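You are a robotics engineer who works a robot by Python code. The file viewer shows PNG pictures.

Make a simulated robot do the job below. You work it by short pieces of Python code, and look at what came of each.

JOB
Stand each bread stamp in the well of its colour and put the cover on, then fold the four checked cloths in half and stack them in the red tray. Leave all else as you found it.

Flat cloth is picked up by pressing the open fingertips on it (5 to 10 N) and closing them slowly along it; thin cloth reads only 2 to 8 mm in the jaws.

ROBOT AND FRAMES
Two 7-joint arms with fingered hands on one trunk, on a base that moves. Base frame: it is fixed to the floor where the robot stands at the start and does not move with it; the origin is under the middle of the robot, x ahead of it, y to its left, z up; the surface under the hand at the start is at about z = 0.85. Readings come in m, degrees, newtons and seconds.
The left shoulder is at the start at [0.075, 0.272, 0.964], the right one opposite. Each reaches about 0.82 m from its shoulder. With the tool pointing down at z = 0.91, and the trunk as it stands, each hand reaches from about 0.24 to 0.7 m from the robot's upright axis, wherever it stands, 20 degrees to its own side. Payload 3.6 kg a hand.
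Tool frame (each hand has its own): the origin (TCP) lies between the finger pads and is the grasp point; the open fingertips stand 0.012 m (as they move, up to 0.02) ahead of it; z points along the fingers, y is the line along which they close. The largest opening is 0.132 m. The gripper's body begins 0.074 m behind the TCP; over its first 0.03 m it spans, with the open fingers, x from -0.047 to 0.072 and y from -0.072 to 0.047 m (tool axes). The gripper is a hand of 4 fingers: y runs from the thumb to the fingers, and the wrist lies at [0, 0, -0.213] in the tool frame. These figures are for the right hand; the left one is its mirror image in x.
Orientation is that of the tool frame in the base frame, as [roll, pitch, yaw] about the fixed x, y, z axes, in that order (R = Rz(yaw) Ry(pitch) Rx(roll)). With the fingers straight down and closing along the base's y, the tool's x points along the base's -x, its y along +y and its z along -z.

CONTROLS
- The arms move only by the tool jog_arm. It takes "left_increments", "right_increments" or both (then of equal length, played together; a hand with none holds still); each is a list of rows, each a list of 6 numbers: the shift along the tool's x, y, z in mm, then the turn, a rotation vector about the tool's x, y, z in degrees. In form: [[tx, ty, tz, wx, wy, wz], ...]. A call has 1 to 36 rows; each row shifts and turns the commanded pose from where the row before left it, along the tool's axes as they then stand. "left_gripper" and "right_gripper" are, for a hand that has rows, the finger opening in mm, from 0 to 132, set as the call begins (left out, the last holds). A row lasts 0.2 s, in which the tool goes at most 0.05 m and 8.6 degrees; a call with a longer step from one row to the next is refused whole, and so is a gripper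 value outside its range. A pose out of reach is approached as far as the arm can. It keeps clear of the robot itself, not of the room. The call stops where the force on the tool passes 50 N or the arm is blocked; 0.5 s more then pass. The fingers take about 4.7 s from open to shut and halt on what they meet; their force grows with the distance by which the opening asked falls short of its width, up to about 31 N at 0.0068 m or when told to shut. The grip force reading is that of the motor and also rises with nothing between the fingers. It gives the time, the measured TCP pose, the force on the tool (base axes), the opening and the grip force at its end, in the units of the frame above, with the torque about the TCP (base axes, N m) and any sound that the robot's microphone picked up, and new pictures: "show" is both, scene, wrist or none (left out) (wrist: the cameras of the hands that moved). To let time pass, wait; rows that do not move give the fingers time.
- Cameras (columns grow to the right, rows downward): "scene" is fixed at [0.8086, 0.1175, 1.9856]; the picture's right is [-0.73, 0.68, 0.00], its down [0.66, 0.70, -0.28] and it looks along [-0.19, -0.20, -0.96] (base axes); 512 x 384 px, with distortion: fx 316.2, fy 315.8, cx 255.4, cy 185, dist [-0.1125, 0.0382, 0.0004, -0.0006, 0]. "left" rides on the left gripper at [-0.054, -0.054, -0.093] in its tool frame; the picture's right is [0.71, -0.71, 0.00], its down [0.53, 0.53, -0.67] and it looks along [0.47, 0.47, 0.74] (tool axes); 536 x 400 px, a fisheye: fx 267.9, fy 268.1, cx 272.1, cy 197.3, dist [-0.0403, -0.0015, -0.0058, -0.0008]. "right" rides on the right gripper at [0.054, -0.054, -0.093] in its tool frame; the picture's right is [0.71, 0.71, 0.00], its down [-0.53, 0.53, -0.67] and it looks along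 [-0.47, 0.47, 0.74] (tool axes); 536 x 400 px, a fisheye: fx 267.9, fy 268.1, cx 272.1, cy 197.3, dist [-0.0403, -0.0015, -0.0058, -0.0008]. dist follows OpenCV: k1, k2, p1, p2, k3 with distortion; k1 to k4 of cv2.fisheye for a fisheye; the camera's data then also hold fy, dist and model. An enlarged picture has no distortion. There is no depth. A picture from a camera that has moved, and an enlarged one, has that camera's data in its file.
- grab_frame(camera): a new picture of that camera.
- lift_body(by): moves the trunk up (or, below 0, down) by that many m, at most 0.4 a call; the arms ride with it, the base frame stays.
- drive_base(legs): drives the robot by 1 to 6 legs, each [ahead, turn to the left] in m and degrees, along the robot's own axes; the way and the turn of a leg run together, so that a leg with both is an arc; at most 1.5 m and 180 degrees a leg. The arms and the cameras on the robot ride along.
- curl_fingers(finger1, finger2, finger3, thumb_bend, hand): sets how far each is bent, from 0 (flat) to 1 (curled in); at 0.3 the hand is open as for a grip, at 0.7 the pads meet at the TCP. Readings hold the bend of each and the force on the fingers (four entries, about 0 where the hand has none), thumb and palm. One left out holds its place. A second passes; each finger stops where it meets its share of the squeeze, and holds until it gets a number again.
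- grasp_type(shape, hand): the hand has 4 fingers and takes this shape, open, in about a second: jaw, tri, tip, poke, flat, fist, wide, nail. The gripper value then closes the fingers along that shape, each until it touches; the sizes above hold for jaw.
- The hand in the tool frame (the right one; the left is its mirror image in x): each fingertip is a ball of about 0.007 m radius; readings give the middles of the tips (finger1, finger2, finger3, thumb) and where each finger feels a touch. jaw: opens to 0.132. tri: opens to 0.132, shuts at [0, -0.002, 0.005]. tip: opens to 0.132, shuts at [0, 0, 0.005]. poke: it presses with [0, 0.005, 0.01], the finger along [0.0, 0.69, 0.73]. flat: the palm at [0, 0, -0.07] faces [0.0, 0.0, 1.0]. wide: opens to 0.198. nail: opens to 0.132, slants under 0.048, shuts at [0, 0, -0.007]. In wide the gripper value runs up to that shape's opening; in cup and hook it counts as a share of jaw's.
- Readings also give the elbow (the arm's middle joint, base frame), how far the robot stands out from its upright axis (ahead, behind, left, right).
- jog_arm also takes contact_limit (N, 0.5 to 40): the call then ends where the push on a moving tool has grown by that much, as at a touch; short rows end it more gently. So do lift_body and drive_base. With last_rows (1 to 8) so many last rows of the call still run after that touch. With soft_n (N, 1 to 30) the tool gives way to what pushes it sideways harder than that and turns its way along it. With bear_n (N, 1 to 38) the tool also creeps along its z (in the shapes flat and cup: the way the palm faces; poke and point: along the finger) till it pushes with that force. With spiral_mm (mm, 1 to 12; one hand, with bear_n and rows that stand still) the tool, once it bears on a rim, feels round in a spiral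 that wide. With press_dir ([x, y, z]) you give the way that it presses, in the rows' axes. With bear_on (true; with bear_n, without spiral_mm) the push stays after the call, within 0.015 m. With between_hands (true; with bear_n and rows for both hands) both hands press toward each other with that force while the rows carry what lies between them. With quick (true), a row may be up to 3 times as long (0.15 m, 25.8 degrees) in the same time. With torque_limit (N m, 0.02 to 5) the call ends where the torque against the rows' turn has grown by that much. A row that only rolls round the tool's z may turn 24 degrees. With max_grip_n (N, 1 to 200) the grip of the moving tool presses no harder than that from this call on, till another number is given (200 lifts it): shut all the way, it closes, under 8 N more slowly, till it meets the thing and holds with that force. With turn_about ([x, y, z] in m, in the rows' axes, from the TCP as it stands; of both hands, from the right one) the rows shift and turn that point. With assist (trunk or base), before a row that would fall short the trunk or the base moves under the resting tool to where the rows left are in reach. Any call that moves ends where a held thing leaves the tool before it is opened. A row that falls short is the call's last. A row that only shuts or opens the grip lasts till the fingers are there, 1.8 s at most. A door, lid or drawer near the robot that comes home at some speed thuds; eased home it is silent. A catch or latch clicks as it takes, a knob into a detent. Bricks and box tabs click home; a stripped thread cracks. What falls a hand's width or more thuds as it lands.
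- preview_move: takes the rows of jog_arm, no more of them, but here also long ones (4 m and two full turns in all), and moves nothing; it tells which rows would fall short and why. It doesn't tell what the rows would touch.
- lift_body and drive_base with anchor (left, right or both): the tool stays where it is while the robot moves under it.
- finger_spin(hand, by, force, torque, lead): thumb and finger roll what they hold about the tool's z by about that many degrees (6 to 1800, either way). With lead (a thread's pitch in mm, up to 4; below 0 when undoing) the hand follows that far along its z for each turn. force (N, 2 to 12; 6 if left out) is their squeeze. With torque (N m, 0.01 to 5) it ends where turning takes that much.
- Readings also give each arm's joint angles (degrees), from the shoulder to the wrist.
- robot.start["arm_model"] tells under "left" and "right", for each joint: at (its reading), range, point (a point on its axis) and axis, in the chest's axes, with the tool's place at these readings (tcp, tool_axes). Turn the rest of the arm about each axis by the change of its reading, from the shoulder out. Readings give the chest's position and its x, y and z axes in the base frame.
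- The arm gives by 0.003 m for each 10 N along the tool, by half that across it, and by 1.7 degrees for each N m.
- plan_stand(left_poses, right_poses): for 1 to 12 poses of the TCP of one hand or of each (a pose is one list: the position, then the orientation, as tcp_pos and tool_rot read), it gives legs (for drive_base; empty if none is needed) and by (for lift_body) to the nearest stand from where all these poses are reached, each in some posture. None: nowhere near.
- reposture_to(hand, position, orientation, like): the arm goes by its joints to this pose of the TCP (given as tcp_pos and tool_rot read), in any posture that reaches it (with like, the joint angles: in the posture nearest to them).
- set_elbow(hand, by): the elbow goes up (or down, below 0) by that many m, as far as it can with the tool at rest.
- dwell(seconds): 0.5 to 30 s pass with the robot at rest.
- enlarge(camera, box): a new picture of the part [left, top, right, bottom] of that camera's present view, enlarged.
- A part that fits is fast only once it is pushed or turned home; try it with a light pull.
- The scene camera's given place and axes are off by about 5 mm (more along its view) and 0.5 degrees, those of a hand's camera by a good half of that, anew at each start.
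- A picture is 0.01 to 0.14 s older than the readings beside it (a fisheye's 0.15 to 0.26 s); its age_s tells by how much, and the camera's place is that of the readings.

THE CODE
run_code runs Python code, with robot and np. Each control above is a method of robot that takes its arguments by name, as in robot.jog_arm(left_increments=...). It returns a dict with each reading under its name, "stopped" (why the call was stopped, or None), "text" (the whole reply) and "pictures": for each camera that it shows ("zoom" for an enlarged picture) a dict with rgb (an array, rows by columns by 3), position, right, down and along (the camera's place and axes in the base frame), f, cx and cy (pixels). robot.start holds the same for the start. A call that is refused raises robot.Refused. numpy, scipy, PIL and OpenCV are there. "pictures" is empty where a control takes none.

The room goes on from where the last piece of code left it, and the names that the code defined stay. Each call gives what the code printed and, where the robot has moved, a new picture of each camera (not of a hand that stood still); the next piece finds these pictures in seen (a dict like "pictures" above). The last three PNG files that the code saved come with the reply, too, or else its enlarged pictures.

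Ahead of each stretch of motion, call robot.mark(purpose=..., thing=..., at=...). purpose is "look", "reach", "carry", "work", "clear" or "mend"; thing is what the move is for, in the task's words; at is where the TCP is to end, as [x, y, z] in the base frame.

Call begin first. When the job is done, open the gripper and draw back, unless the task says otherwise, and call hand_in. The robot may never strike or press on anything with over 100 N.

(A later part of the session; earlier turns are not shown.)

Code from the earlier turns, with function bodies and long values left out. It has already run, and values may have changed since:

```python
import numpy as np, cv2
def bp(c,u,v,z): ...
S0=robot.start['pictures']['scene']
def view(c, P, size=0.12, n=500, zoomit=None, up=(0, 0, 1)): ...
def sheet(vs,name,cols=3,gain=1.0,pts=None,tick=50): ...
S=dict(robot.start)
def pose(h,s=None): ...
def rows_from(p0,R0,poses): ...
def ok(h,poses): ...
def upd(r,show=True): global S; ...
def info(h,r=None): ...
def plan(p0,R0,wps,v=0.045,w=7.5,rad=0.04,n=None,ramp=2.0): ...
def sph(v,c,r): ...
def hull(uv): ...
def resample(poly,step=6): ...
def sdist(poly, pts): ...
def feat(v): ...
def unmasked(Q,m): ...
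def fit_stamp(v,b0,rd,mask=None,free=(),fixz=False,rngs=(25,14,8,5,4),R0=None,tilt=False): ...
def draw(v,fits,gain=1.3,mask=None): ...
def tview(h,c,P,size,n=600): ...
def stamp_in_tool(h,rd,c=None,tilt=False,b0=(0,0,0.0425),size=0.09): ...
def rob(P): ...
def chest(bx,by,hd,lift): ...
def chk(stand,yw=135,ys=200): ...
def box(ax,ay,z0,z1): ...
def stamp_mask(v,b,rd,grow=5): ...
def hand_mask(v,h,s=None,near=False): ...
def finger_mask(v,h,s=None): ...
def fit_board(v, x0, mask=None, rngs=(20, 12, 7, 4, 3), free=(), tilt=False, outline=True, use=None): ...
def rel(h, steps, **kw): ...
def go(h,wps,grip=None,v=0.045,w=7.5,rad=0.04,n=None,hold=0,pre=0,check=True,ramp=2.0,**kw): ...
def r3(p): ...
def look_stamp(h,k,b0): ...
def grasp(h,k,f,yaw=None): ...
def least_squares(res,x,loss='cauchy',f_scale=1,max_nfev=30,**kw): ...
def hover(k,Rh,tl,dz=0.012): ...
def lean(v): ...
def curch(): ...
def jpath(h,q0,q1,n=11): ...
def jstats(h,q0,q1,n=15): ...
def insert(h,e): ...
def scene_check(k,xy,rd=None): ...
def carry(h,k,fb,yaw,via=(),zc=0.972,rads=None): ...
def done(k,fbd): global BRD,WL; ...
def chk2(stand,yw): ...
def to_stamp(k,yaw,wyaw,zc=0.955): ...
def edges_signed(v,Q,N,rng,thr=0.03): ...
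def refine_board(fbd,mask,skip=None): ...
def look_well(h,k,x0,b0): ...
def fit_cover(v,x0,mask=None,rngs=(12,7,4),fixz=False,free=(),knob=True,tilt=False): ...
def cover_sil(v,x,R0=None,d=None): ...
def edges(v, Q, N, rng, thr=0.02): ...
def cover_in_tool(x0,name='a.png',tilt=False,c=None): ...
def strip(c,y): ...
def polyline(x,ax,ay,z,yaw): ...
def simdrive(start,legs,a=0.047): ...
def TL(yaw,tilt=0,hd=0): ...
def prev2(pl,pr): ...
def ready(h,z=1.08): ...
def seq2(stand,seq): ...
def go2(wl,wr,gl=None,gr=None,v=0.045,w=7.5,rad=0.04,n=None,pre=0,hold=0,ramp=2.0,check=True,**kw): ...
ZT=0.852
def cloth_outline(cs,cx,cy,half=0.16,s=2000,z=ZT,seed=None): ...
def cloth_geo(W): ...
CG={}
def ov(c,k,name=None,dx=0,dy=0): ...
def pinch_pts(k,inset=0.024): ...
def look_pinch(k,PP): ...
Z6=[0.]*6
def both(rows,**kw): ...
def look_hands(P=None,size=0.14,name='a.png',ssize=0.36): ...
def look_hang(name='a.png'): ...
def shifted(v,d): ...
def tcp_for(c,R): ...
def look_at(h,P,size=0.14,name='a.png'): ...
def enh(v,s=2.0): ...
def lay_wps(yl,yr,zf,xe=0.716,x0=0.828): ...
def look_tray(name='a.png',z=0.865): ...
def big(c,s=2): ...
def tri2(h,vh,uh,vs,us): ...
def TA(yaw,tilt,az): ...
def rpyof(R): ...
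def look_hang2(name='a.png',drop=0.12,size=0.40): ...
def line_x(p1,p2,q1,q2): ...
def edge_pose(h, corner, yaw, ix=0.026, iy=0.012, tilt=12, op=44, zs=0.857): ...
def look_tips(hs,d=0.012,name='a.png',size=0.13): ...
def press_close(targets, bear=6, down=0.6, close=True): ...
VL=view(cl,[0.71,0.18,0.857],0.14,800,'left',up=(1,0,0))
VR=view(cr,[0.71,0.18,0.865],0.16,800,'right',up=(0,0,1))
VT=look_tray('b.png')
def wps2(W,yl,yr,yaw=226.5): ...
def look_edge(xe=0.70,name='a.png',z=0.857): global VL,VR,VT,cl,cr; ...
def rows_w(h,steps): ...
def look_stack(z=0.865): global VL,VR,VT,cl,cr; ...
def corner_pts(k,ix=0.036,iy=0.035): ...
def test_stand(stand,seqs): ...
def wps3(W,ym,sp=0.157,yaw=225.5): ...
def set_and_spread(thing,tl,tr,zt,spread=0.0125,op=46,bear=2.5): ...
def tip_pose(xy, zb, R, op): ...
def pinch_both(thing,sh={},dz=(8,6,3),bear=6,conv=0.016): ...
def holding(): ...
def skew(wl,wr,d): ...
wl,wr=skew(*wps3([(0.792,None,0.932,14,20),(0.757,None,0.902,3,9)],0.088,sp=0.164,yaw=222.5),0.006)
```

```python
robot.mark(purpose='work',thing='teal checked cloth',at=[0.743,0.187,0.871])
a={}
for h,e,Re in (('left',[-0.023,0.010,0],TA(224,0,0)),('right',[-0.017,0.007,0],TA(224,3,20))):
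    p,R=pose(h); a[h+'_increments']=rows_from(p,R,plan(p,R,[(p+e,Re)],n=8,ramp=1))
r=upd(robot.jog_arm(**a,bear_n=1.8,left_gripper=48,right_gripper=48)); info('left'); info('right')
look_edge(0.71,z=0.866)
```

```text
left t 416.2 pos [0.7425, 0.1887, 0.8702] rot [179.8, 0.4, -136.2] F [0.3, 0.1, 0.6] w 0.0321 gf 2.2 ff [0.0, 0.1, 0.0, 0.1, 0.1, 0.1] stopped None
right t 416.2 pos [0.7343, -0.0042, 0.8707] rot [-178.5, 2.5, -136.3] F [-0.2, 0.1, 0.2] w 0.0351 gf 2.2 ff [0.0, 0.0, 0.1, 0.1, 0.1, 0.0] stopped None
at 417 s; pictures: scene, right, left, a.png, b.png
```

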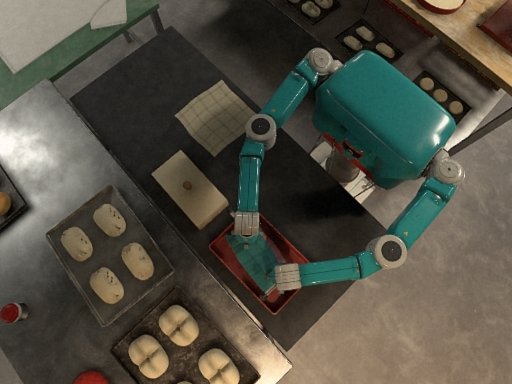

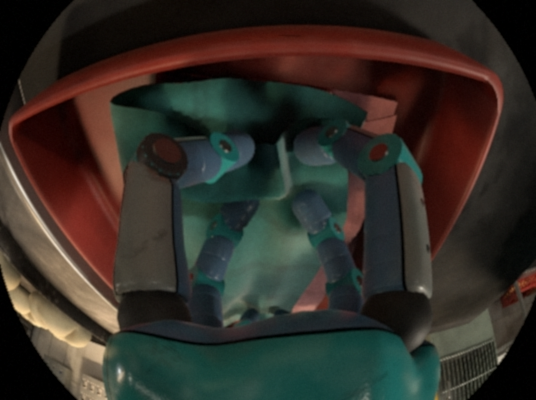

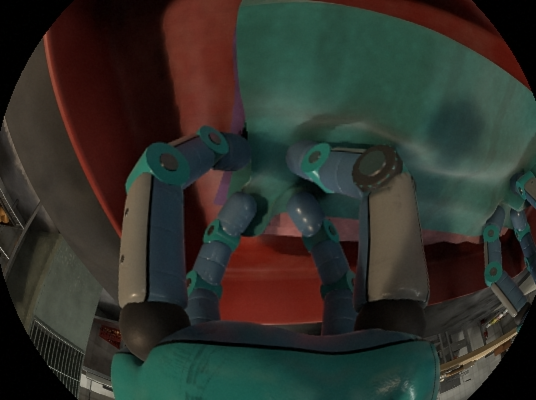

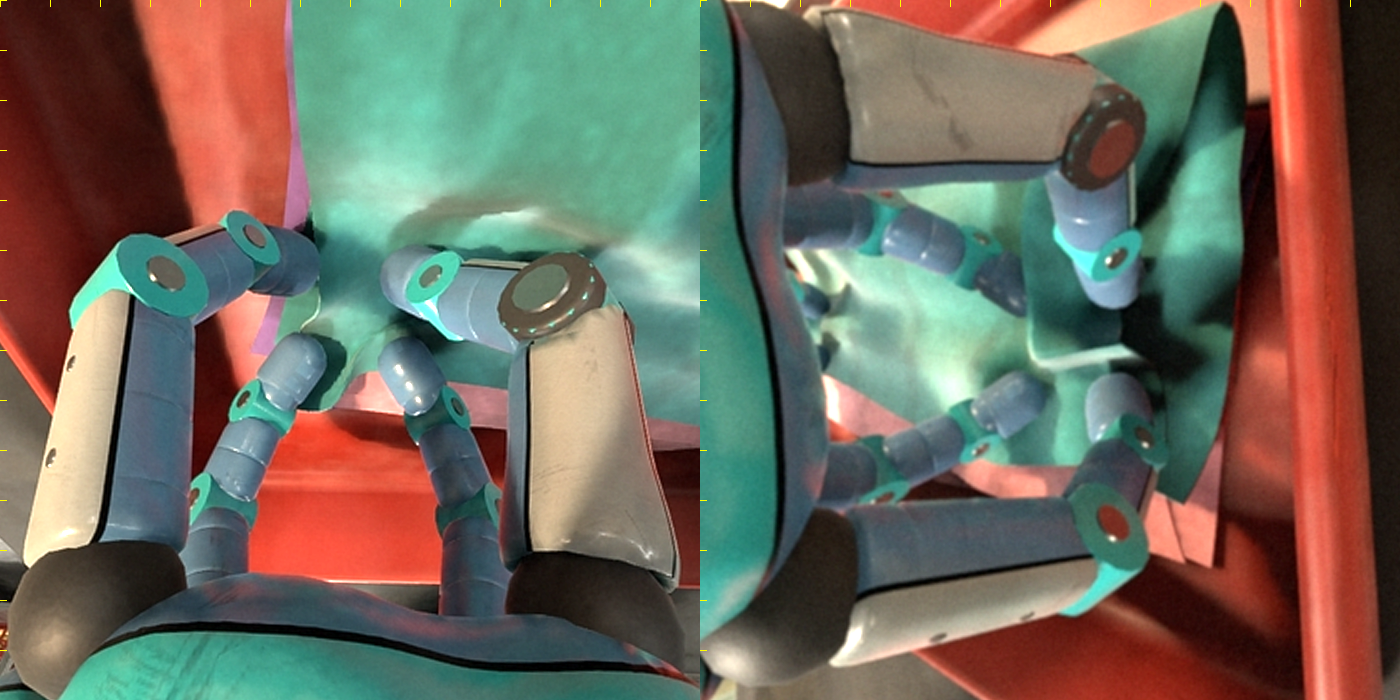

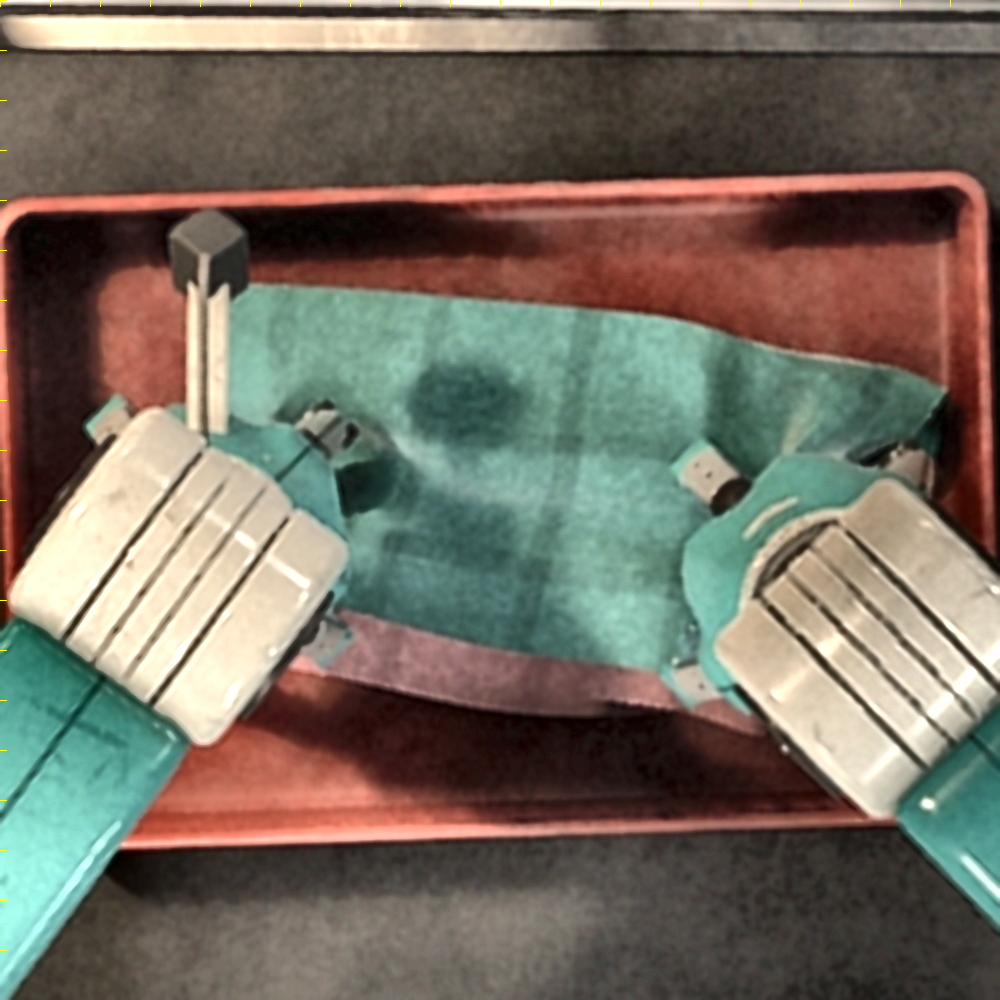

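```python
pl,Rl=pose('left'); pr,Rr=pose('right')
robot.mark(purpose='clear',thing='teal checked cloth',at=[0.66,0.17,0.975])
r=go2([(pl+[0,0,0.06],Rl),([0.66,0.17,0.975],TA(225,0,0))],[(pr+[-0.004,0,0.06],Rr),([0.66,-0.02,0.975],TA(225,0,0))],gl=32,gr=32,v=0.022,rad=0.03)
look_stack(0.872)
```

```text
left t 418.2 pos [0.719, 0.1838, 0.9428] rot [-180.0, 0.0, -135.6] F [0.3, 0.2, 0.1] w 0.0316 gf 0.0 ff [0.0, 0.0, 0.1, 0.1, 0.0, 0.0] stopped stopped in row 5 (right hand): the held thing left the tool; the commanded pose is now the measured one
right t 418.2 pos [0.7122, -0.0074, 0.9405] rot [-179.0, 2.1, -135.9] F [-0.4, 0.0, -0.3] w 0.0324 gf 0.1 ff [0.1, 0.1, 0.0, 0.0, 0.0, 0.1] stopped stopped in row 5 (right hand): the held thing left the tool; the commanded pose is now the measured one
at 418 s; pictures: scene, right, left, a.png, b.png
```

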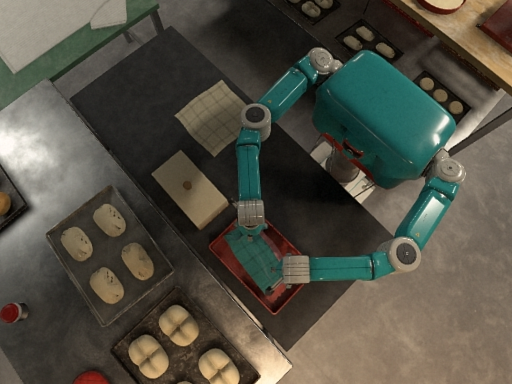

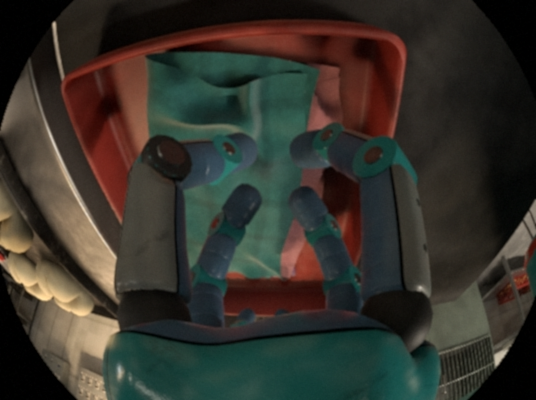

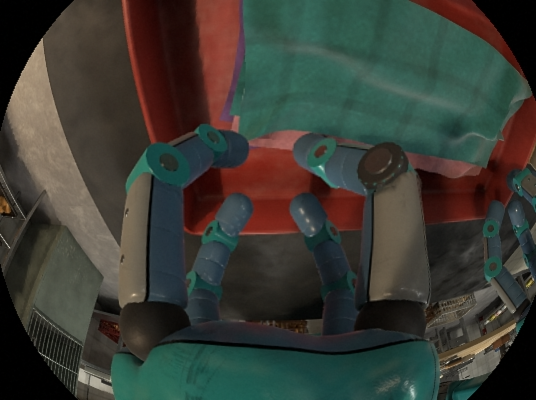

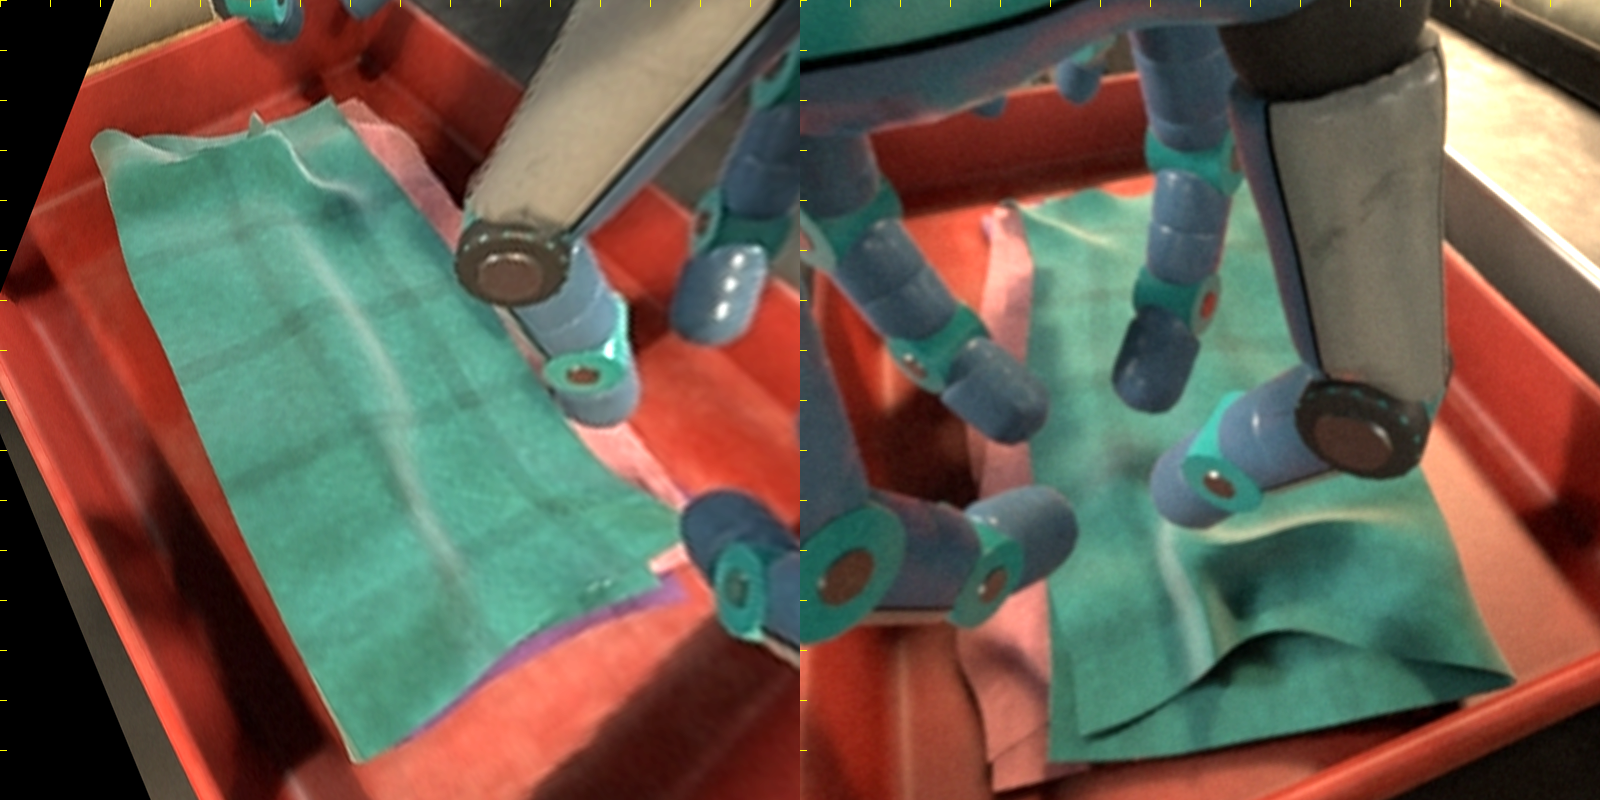

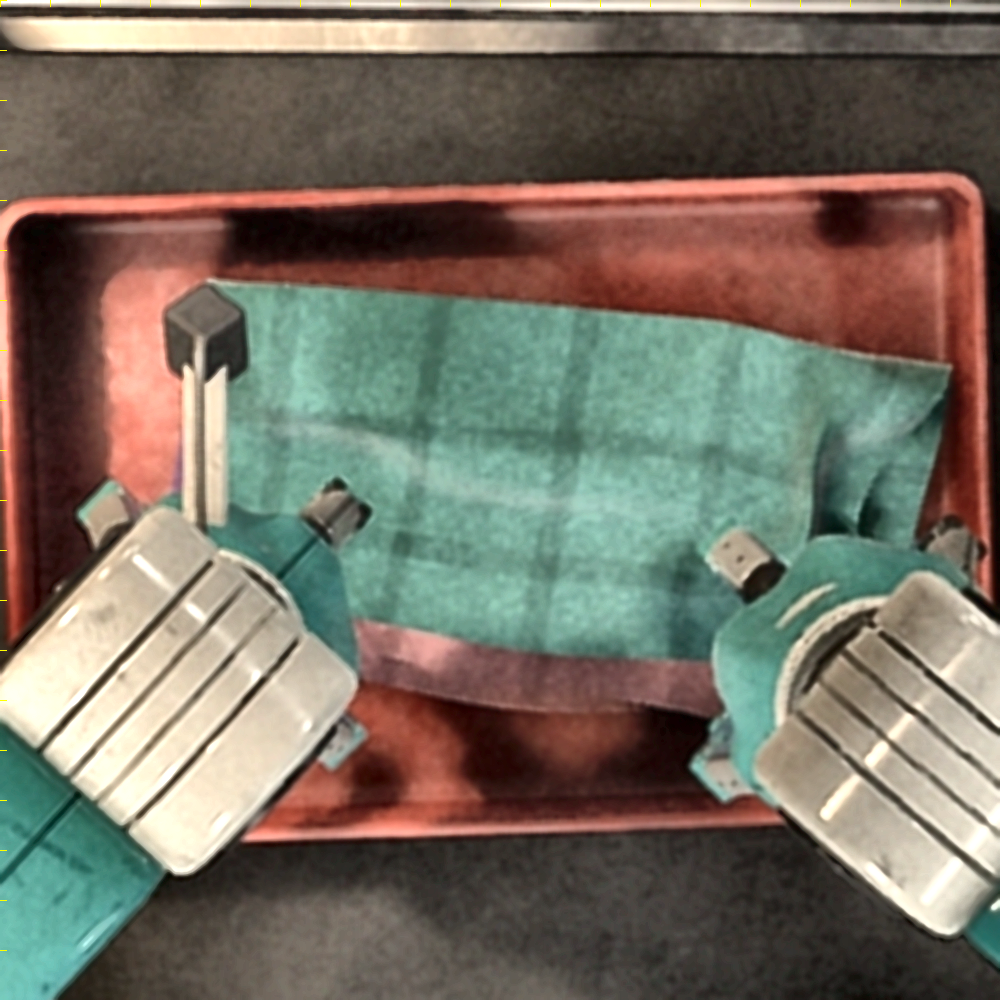

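```python
Pb=np.array([0.4955,-0.379,0.862]); Rb=TA(225,0,0)
print(ok('right',[(Pb+[0,0,0.05],Rb),(Pb,Rb),(Pb+[0,0.25,0],Rb),(Pb+[0,0.5,0],Rb)]))
print(prev2(*[[(np.array([0.5,y,0.96]),Rb),(np.array([0.408,y,0.92]),Rb),(np.array([0.405,y,0.858]),Rb)] for y in (0.16,-0.03)]))
v=view(S0,[0.5,-0.43,0.853],0.4,700,'scene',up=(1,0,0)); sheet([v],'a.png',cols=1,gain=1.6,pts=[np.c_[CG['beige']['W'][::8],np.full(len(CG['beige']['W'][::8]),ZT)]])
```

```text
(True, 'every row is in reach\nright fingertips at the last pose, as now bent (base frame): [[0.48, 0.105, 0.857], [0.479, 0.137, 0.857], [0.511, 0.136, 0.857], [0.512, 0.105, 0.857]]')
(True, ['every row is in reach'])
at 418 s; pictures: scene, a.png
```

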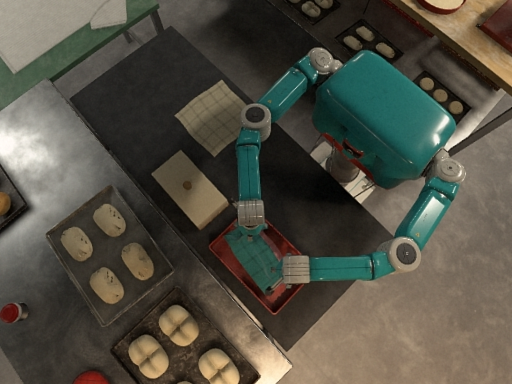

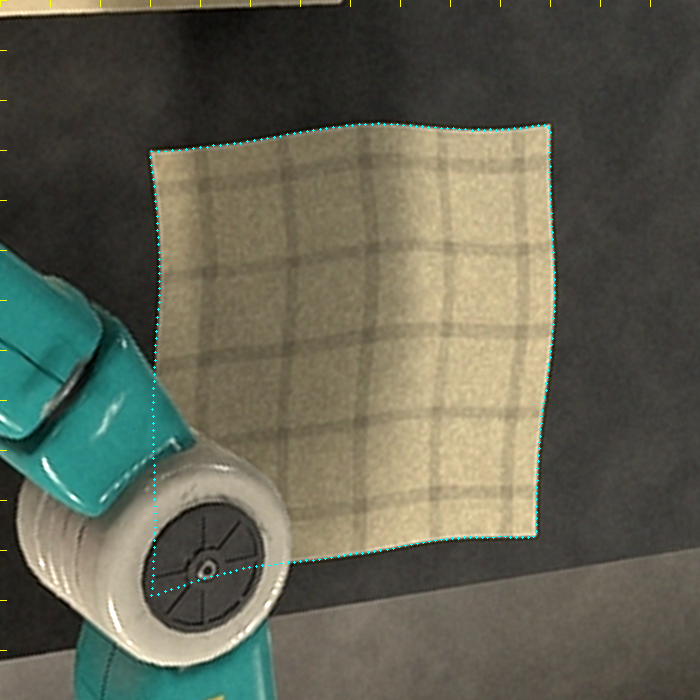

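```python
Pb=np.array([0.4965,-0.381,0.862])
robot.mark(purpose='reach',thing='beige checked cloth',at=[float(x) for x in Pb])
r=go('right',[([0.66,-0.04,0.975],Rb),([0.54,-0.2,0.965],Rb),(Pb+[0,0,0.07],Rb),(Pb+[0,0,0.025],Rb)],grip=132,v=0.036,rad=0.05)
print(S['right_fingertips'])
VV=look_tips(['right'],d=0.023,size=0.3)
```

```text
right t 421.8 pos [0.4964, -0.3813, 0.8871] rot [179.9, -0.2, -134.8] F [-0.2, -0.2, 0.0] w 0.1315 gf 0.1 ff [0.1, 0.0, 0.1, 0.0, 0.0, 0.0] stopped None
[[0.0733, 0.0002, 0.0052], [-0.0008, 0.0734, 0.005], [-0.0733, -0.0001, 0.0054], [0.0002, -0.0727, 0.005]]
at 422 s; pictures: scene, right, a.png
```

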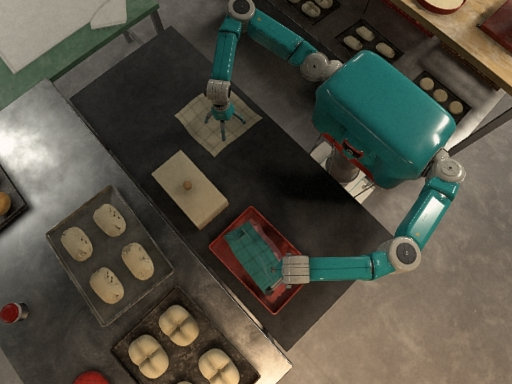

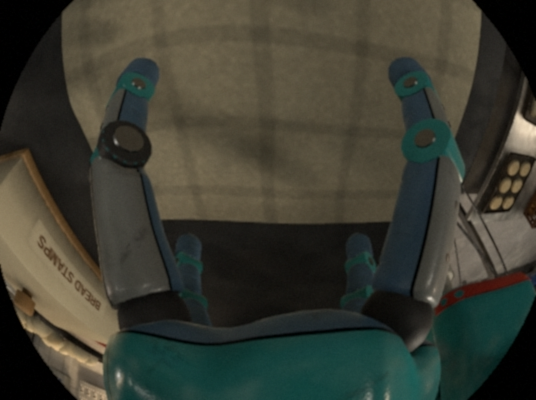

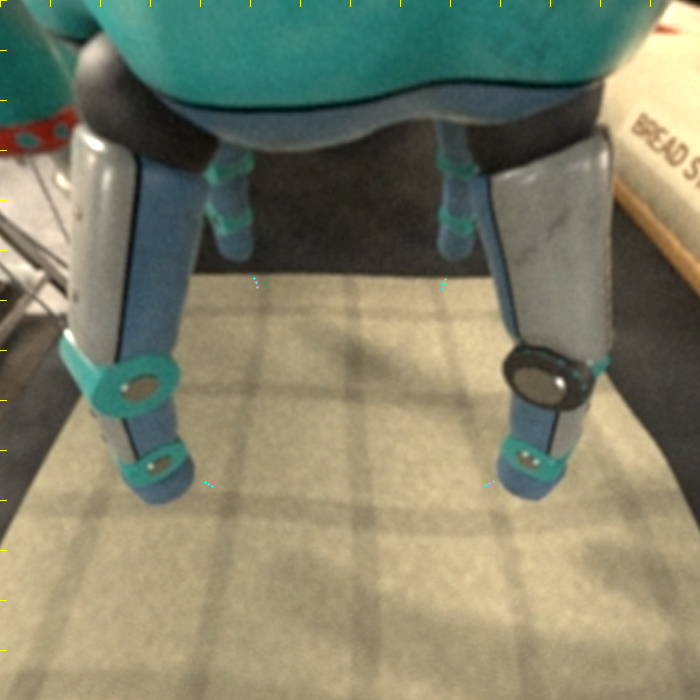

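```python
robot.mark(purpose='carry',thing='beige checked cloth',at=[0.494,0.12,0.862])
r=upd(robot.jog_arm(right_increments=rows_w('right',[[0,-0.001,-0.011],[0,-0.001,-0.008],[0,0,-0.004]])+[Z6]*2,bear_n=7)); info('right')
if S['right_ft_force'][2]>3:
    st=[[0,d,0] for d in (0.004,0.008,0.012,0.015,0.016,0.016,0.016,0.016,0.016,0.014,0.011,0.006)]
    r=upd(robot.jog_arm(right_increments=rows_w('right',st),bear_n=7)); info('right')
p,_=pose('right')
VB=view(S0,[0.5,p[1]-0.04,0.853],0.45,800,'scene',up=(1,0,0)); sheet([VB],'a.png',cols=1,gain=1.6)
```

```text
right t 423.1 pos [0.4963, -0.3825, 0.8604] rot [-179.8, 0.1, -134.8] F [-1.4, 0.6, 9.4] w 0.1318 gf 0.0 ff [0.0, 0.0, 0.1, 0.0, 0.3, 0.0] stopped None
right t 426.0 pos [0.4968, -0.2334, 0.86] rot [-180.0, 0.4, -135.0] F [0.6, -1.5, 10.1] w 0.1312 gf 0.0 ff [0.3, 0.1, 0.1, 0.0, 0.0, 0.0] stopped None
at 426 s; pictures: scene, right, a.png
```

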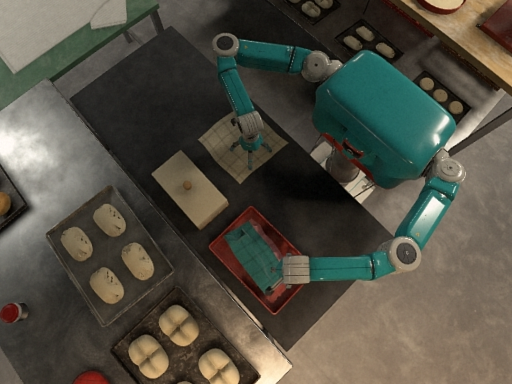

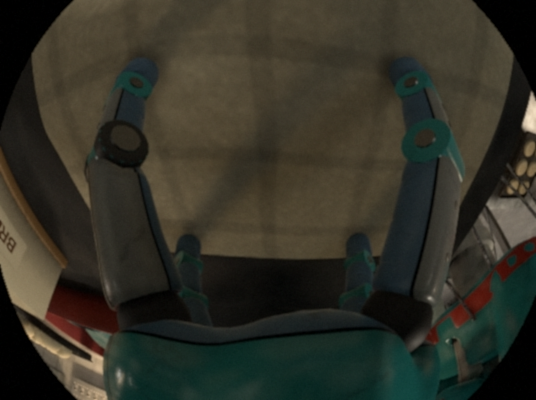

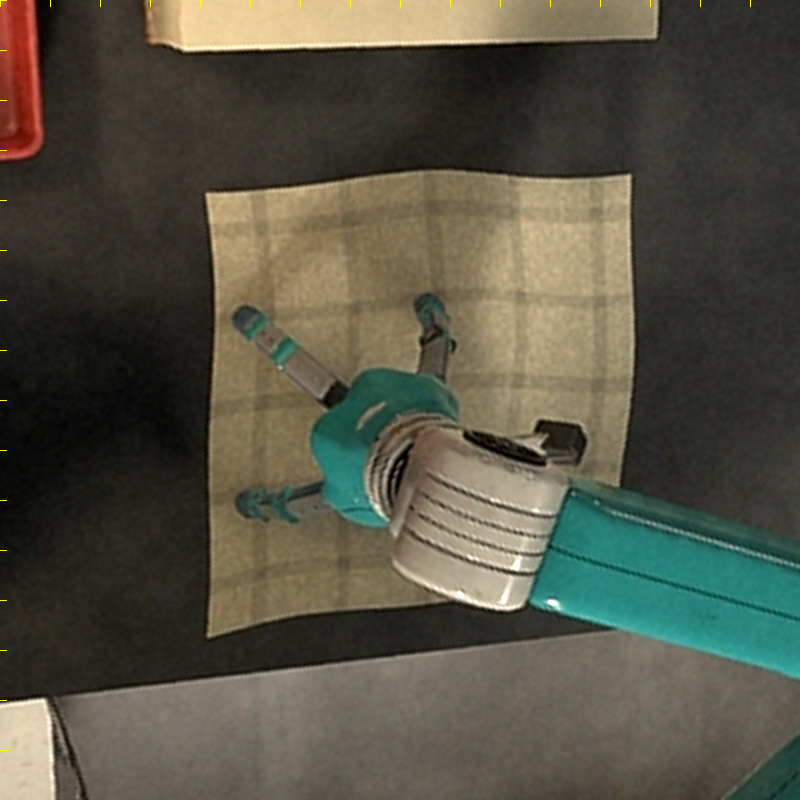

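```python
p,R=pose('right')
robot.mark(purpose='carry',thing='beige checked cloth',at=[0.495,0.115,0.861])
rows=rows_from(p,R,plan(p,R,[([0.495,0.115,p[2]+0.001],Rb)],v=0.022,ramp=3))
print(len(rows),'would fall short' in robot.preview_move(right_increments=rows)['text'])
r=upd(robot.jog_arm(right_increments=rows,bear_n=6)); info('right')
p,_=pose('right')
VB=view(S0,[0.5,p[1]-0.05,0.853],0.45,900,'scene',up=(1,0,0)); sheet([VB],'a.png',cols=1,gain=1.6)
```

```text
19 False
right t 430.3 pos [0.4951, 0.1154, 0.8599] rot [-179.9, 0.3, -135.2] F [-0.1, -0.4, 4.6] w 0.132 gf 0.2 ff [0.0, 0.0, 0.0, 0.0, 0.0, 0.0] stopped None
at 430 s; pictures: scene, right, a.png
```

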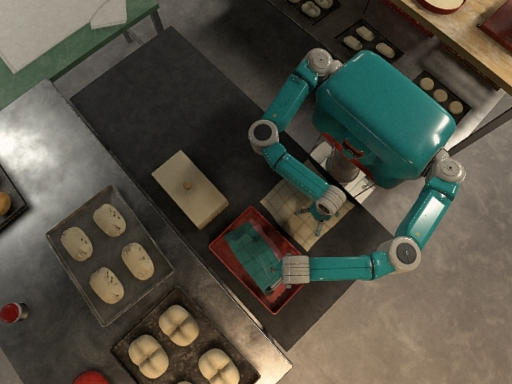

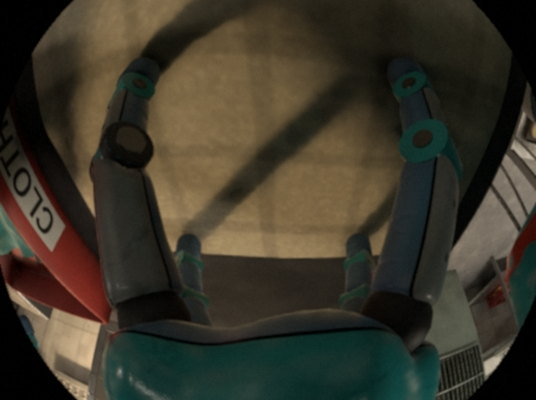

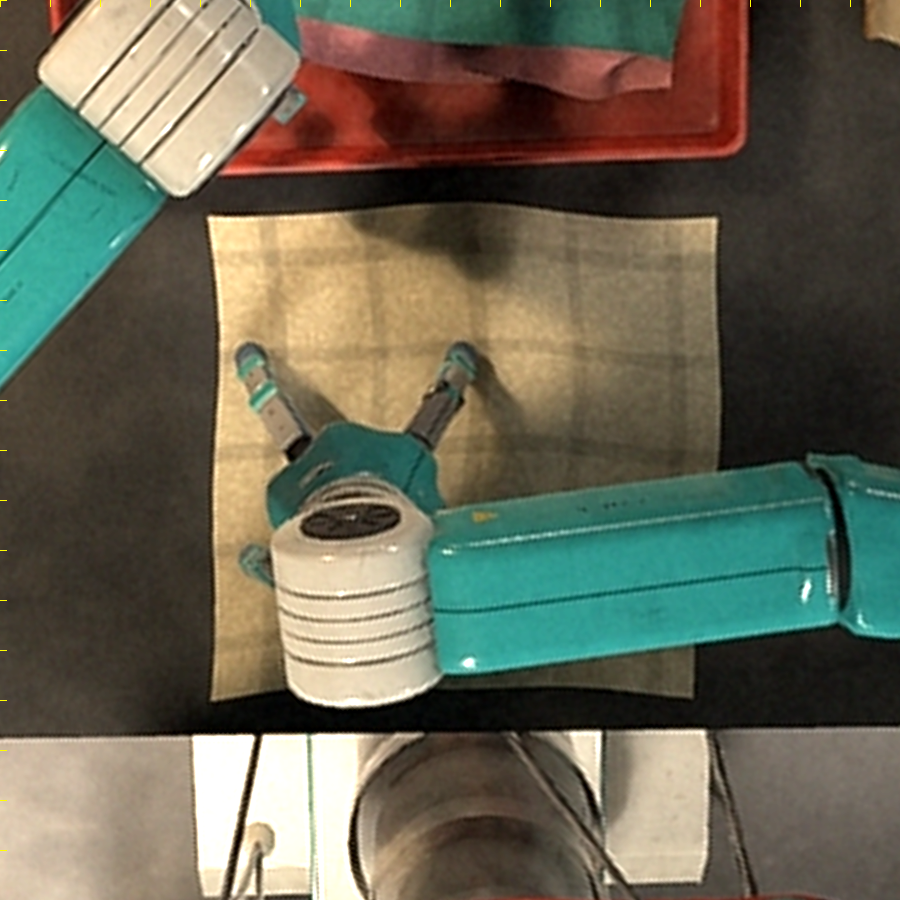

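```python
CG['beige']['nl']=bp(VB,212,701,ZT)[:2]; CG['beige']['nr']=bp(VB,694,698,ZT)[:2]
PP,yw=corner_pts('beige',0.040,0.036); print(CG['beige']['nl'],CG['beige']['nr'],PP,yw)
robot.mark(purpose='reach',thing='beige checked cloth',at=[*map(float,PP['left']),0.866])
pl,Rl=pose('left'); pr,Rr=pose('right'); Rp=TA(225+yw,0,0)
r=go2([(pl+[-0.015,0.004,0.015],Rl)],[(pr+[-0.002,-0.004,0.025],Rr)],v=0.014,ramp=1.0)
W={'left':[([0.6,0.20,0.968],Rp),(np.r_[PP['left']+[0.015,0.008],0.935],Rp),(np.r_[PP['left'],0.882],Rp)],
   'right':[([0.475,0.07,0.925],Rp),(np.r_[PP['right']+[0.005,0.0],0.925],Rp),(np.r_[PP['right'],0.882],Rp)]}
print(prev2(*[W[h]+[(np.r_[PP[h]+[0,s*0.016],0.858],Rp)] for h,s in (('left',-1),('right',1))]))
r=go2(W['left'],W['right'],gl=46,gr=46,v=0.028,rad=0.04)
VV=look_tips(['left','right'],d=0.017,size=0.16)
```

```text
[0.36756285 0.18729905] [ 0.36475767 -0.06141044] {'left': array([0.40515429, 0.15985021]), 'right': array([ 0.40316114, -0.02886386])} -0.6462067174519757
left t 431.3 pos [0.7042, 0.1879, 0.9582] rot [-180.0, -0.1, -135.7] F [0.2, 0.1, 0.3] w 0.0316 gf 0.0 ff [0.1, 0.0, 0.0, 0.1, 0.0, 0.0] stopped None
right t 431.3 pos [0.4925, 0.1118, 0.8824] rot [-179.9, -0.4, -135.2] F [-0.3, 0.0, -0.3] w 0.1318 gf 0.1 ff [0.0, 0.1, 0.1, 0.0, 0.1, 0.0] stopped None
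(True, ['every row is in reach'])
left t 434.8 pos [0.4048, 0.1597, 0.8808] rot [-179.8, -0.1, -135.8] F [0.0, 0.1, 0.6] w 0.0456 gf 0.0 ff [0.0, 0.0, 0.0, 0.0, 0.0, 0.1] stopped None
right t 434.8 pos [0.4037, -0.029, 0.8824] rot [179.8, -0.1, -135.2] F [-0.4, -0.1, 0.0] w 0.0456 gf 0.1 ff [0.0, 0.0, 0.1, 0.1, 0.1, 0.0] stopped None
at 435 s; pictures: scene, right, left, a.png
```

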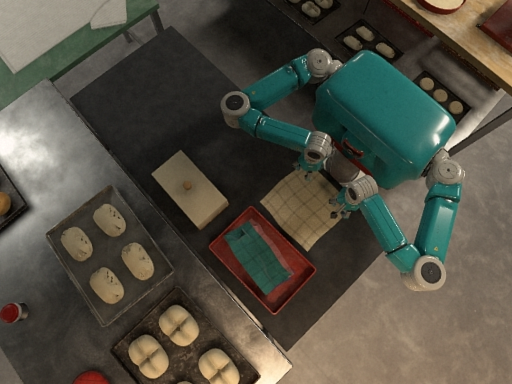

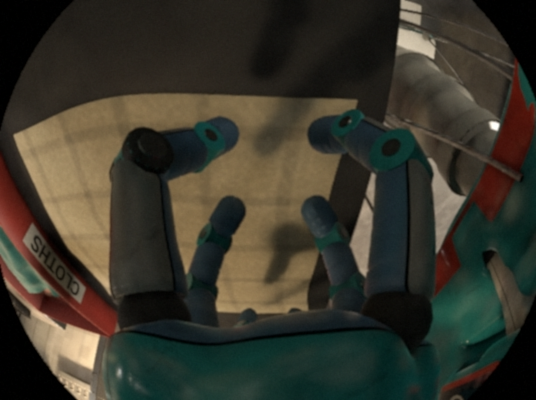

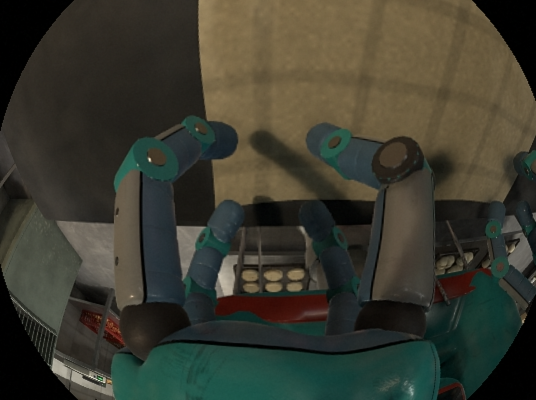

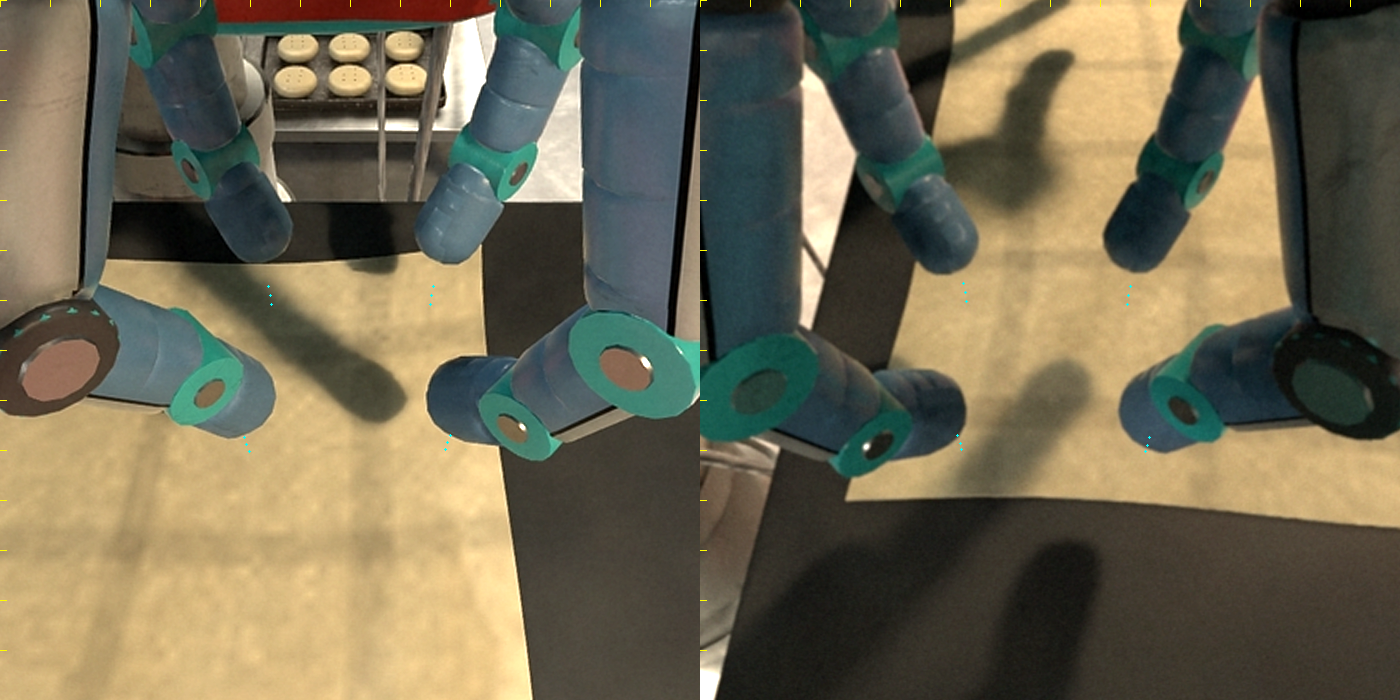

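```python
if pinch_both('beige checked cloth',{'left':[-0.001,0],'right':[-0.002,0.002]},conv=0.015):
    pl,Rl=pose('left'); pr,Rr=pose('right')
    robot.mark(purpose='carry',thing='beige checked cloth',at=[0.591,0.165,1.095])
    r=go2([(pl+[0.002,0,0.03],Rl),(pl+[0.022,0.002,0.075],Rl)],[(pr+[0.002,0,0.03],Rr),(pr+[0.024,0.002,0.075],Rr)],v=0.018,rad=0.02)
look_hands(size=0.18)
```

```text
left t 436.5 pos [0.4038, 0.1597, 0.8626] rot [-179.8, 0.0, -135.7] F [0.5, -0.7, 5.5] w 0.0456 gf 0.0 ff [0.0, 0.0, 0.0, 0.1, 0.0, 0.0] stopped None
right t 436.5 pos [0.4022, -0.0267, 0.8612] rot [179.7, 0.1, -135.2] F [-0.2, 0.5, 6.1] w 0.0464 gf 0.0 ff [0.1, 0.1, 0.0, 0.0, 0.0, 0.0] stopped None
left t 439.2 pos [0.4035, 0.1445, 0.8637] rot [-179.8, 0.0, -135.8] F [-0.2, -0.3, 3.0] w 0.0 gf 25.3 ff [0.1, 0.1, 0.0, 0.0, 0.0, 0.0] stopped None
right t 439.2 pos [0.4022, -0.0118, 0.8625] rot [179.7, 0.0, -135.1] F [-0.5, -0.3, 4.5] w 0.0008 gf 25.0 ff [0.0, 0.1, 0.0, 0.0, 0.1, 0.0] stopped None
[[-0.0067, -0.0002, 0.0024], [0.0, 0.0042, 0.0059], [0.0119, -0.0003, 0.0049], [-0.0003, -0.0031, 0.005]] [[0.0117, -0.0003, 0.0045], [-0.0003, 0.007, 0.0058], [-0.0094, -0.0001, 0.0054], [0.0, -0.0058, 0.006]]
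left t 441.1 pos [0.426, 0.1472, 0.9377] rot [-179.9, 0.1, -135.6] F [0.0, 0.2, 0.2] w 0.0 gf 24.6 ff [0.0, 0.0, 0.0, 0.0, 0.1, 0.1] stopped None
right t 441.1 pos [0.4262, -0.0102, 0.9355] rot [179.8, 0.0, -135.2] F [-0.2, 0.2, -0.4] w 0.0008 gf 25.2 ff [0.0, 0.0, 0.1, 0.0, 0.0, 0.0] stopped None
at 441 s; pictures: scene, right, left, a.png
```

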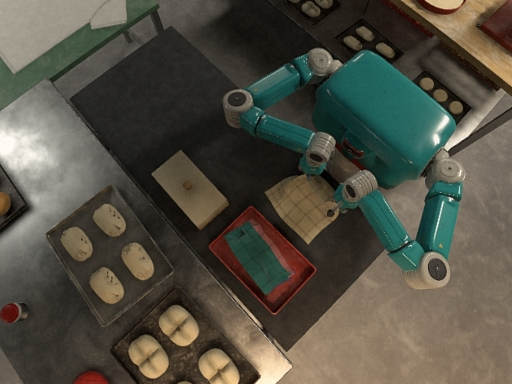

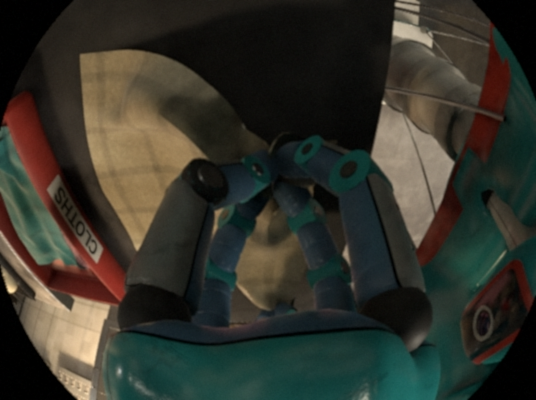

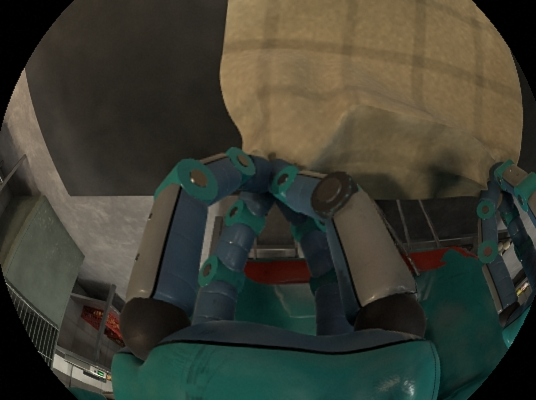

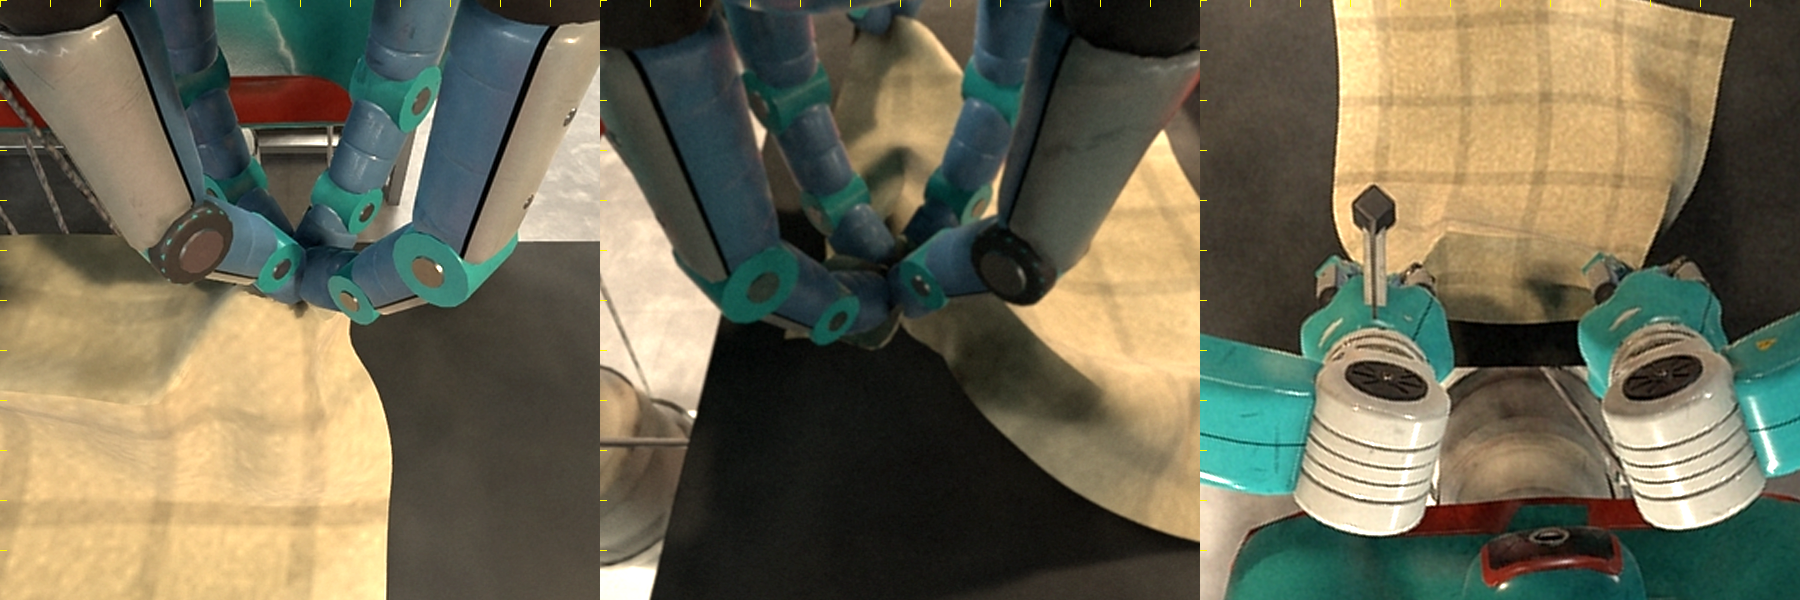

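```python
robot.mark(purpose='carry',thing='beige checked cloth',at=[0.591,0.164,1.095])
wl,wr=wps3([(0.495,0.072,1.04,0,0),(0.56,0.08,1.108,3,5),(0.592,None,1.094,4,6)],0.083,sp=0.163)
r=go2(wl,wr,v=0.028,rad=0.03)
VH=look_hang2()
```

```text
left t 443.7 pos [0.5918, 0.1639, 1.0938] rot [-177.0, 2.2, -134.5] F [0.1, -0.2, 0.3] w 0.0 gf 25.1 ff [0.0, 0.0, 0.0, 0.0, 0.0, 0.0] stopped None
right t 443.7 pos [0.5928, 0.0013, 1.0937] rot [-177.3, 5.2, -134.6] F [-0.3, -0.1, -0.3] w 0.0008 gf 25.1 ff [0.1, 0.0, 0.0, 0.0, 0.0, 0.0] stopped None
at 445 s; pictures: scene, right, left, a.png
```

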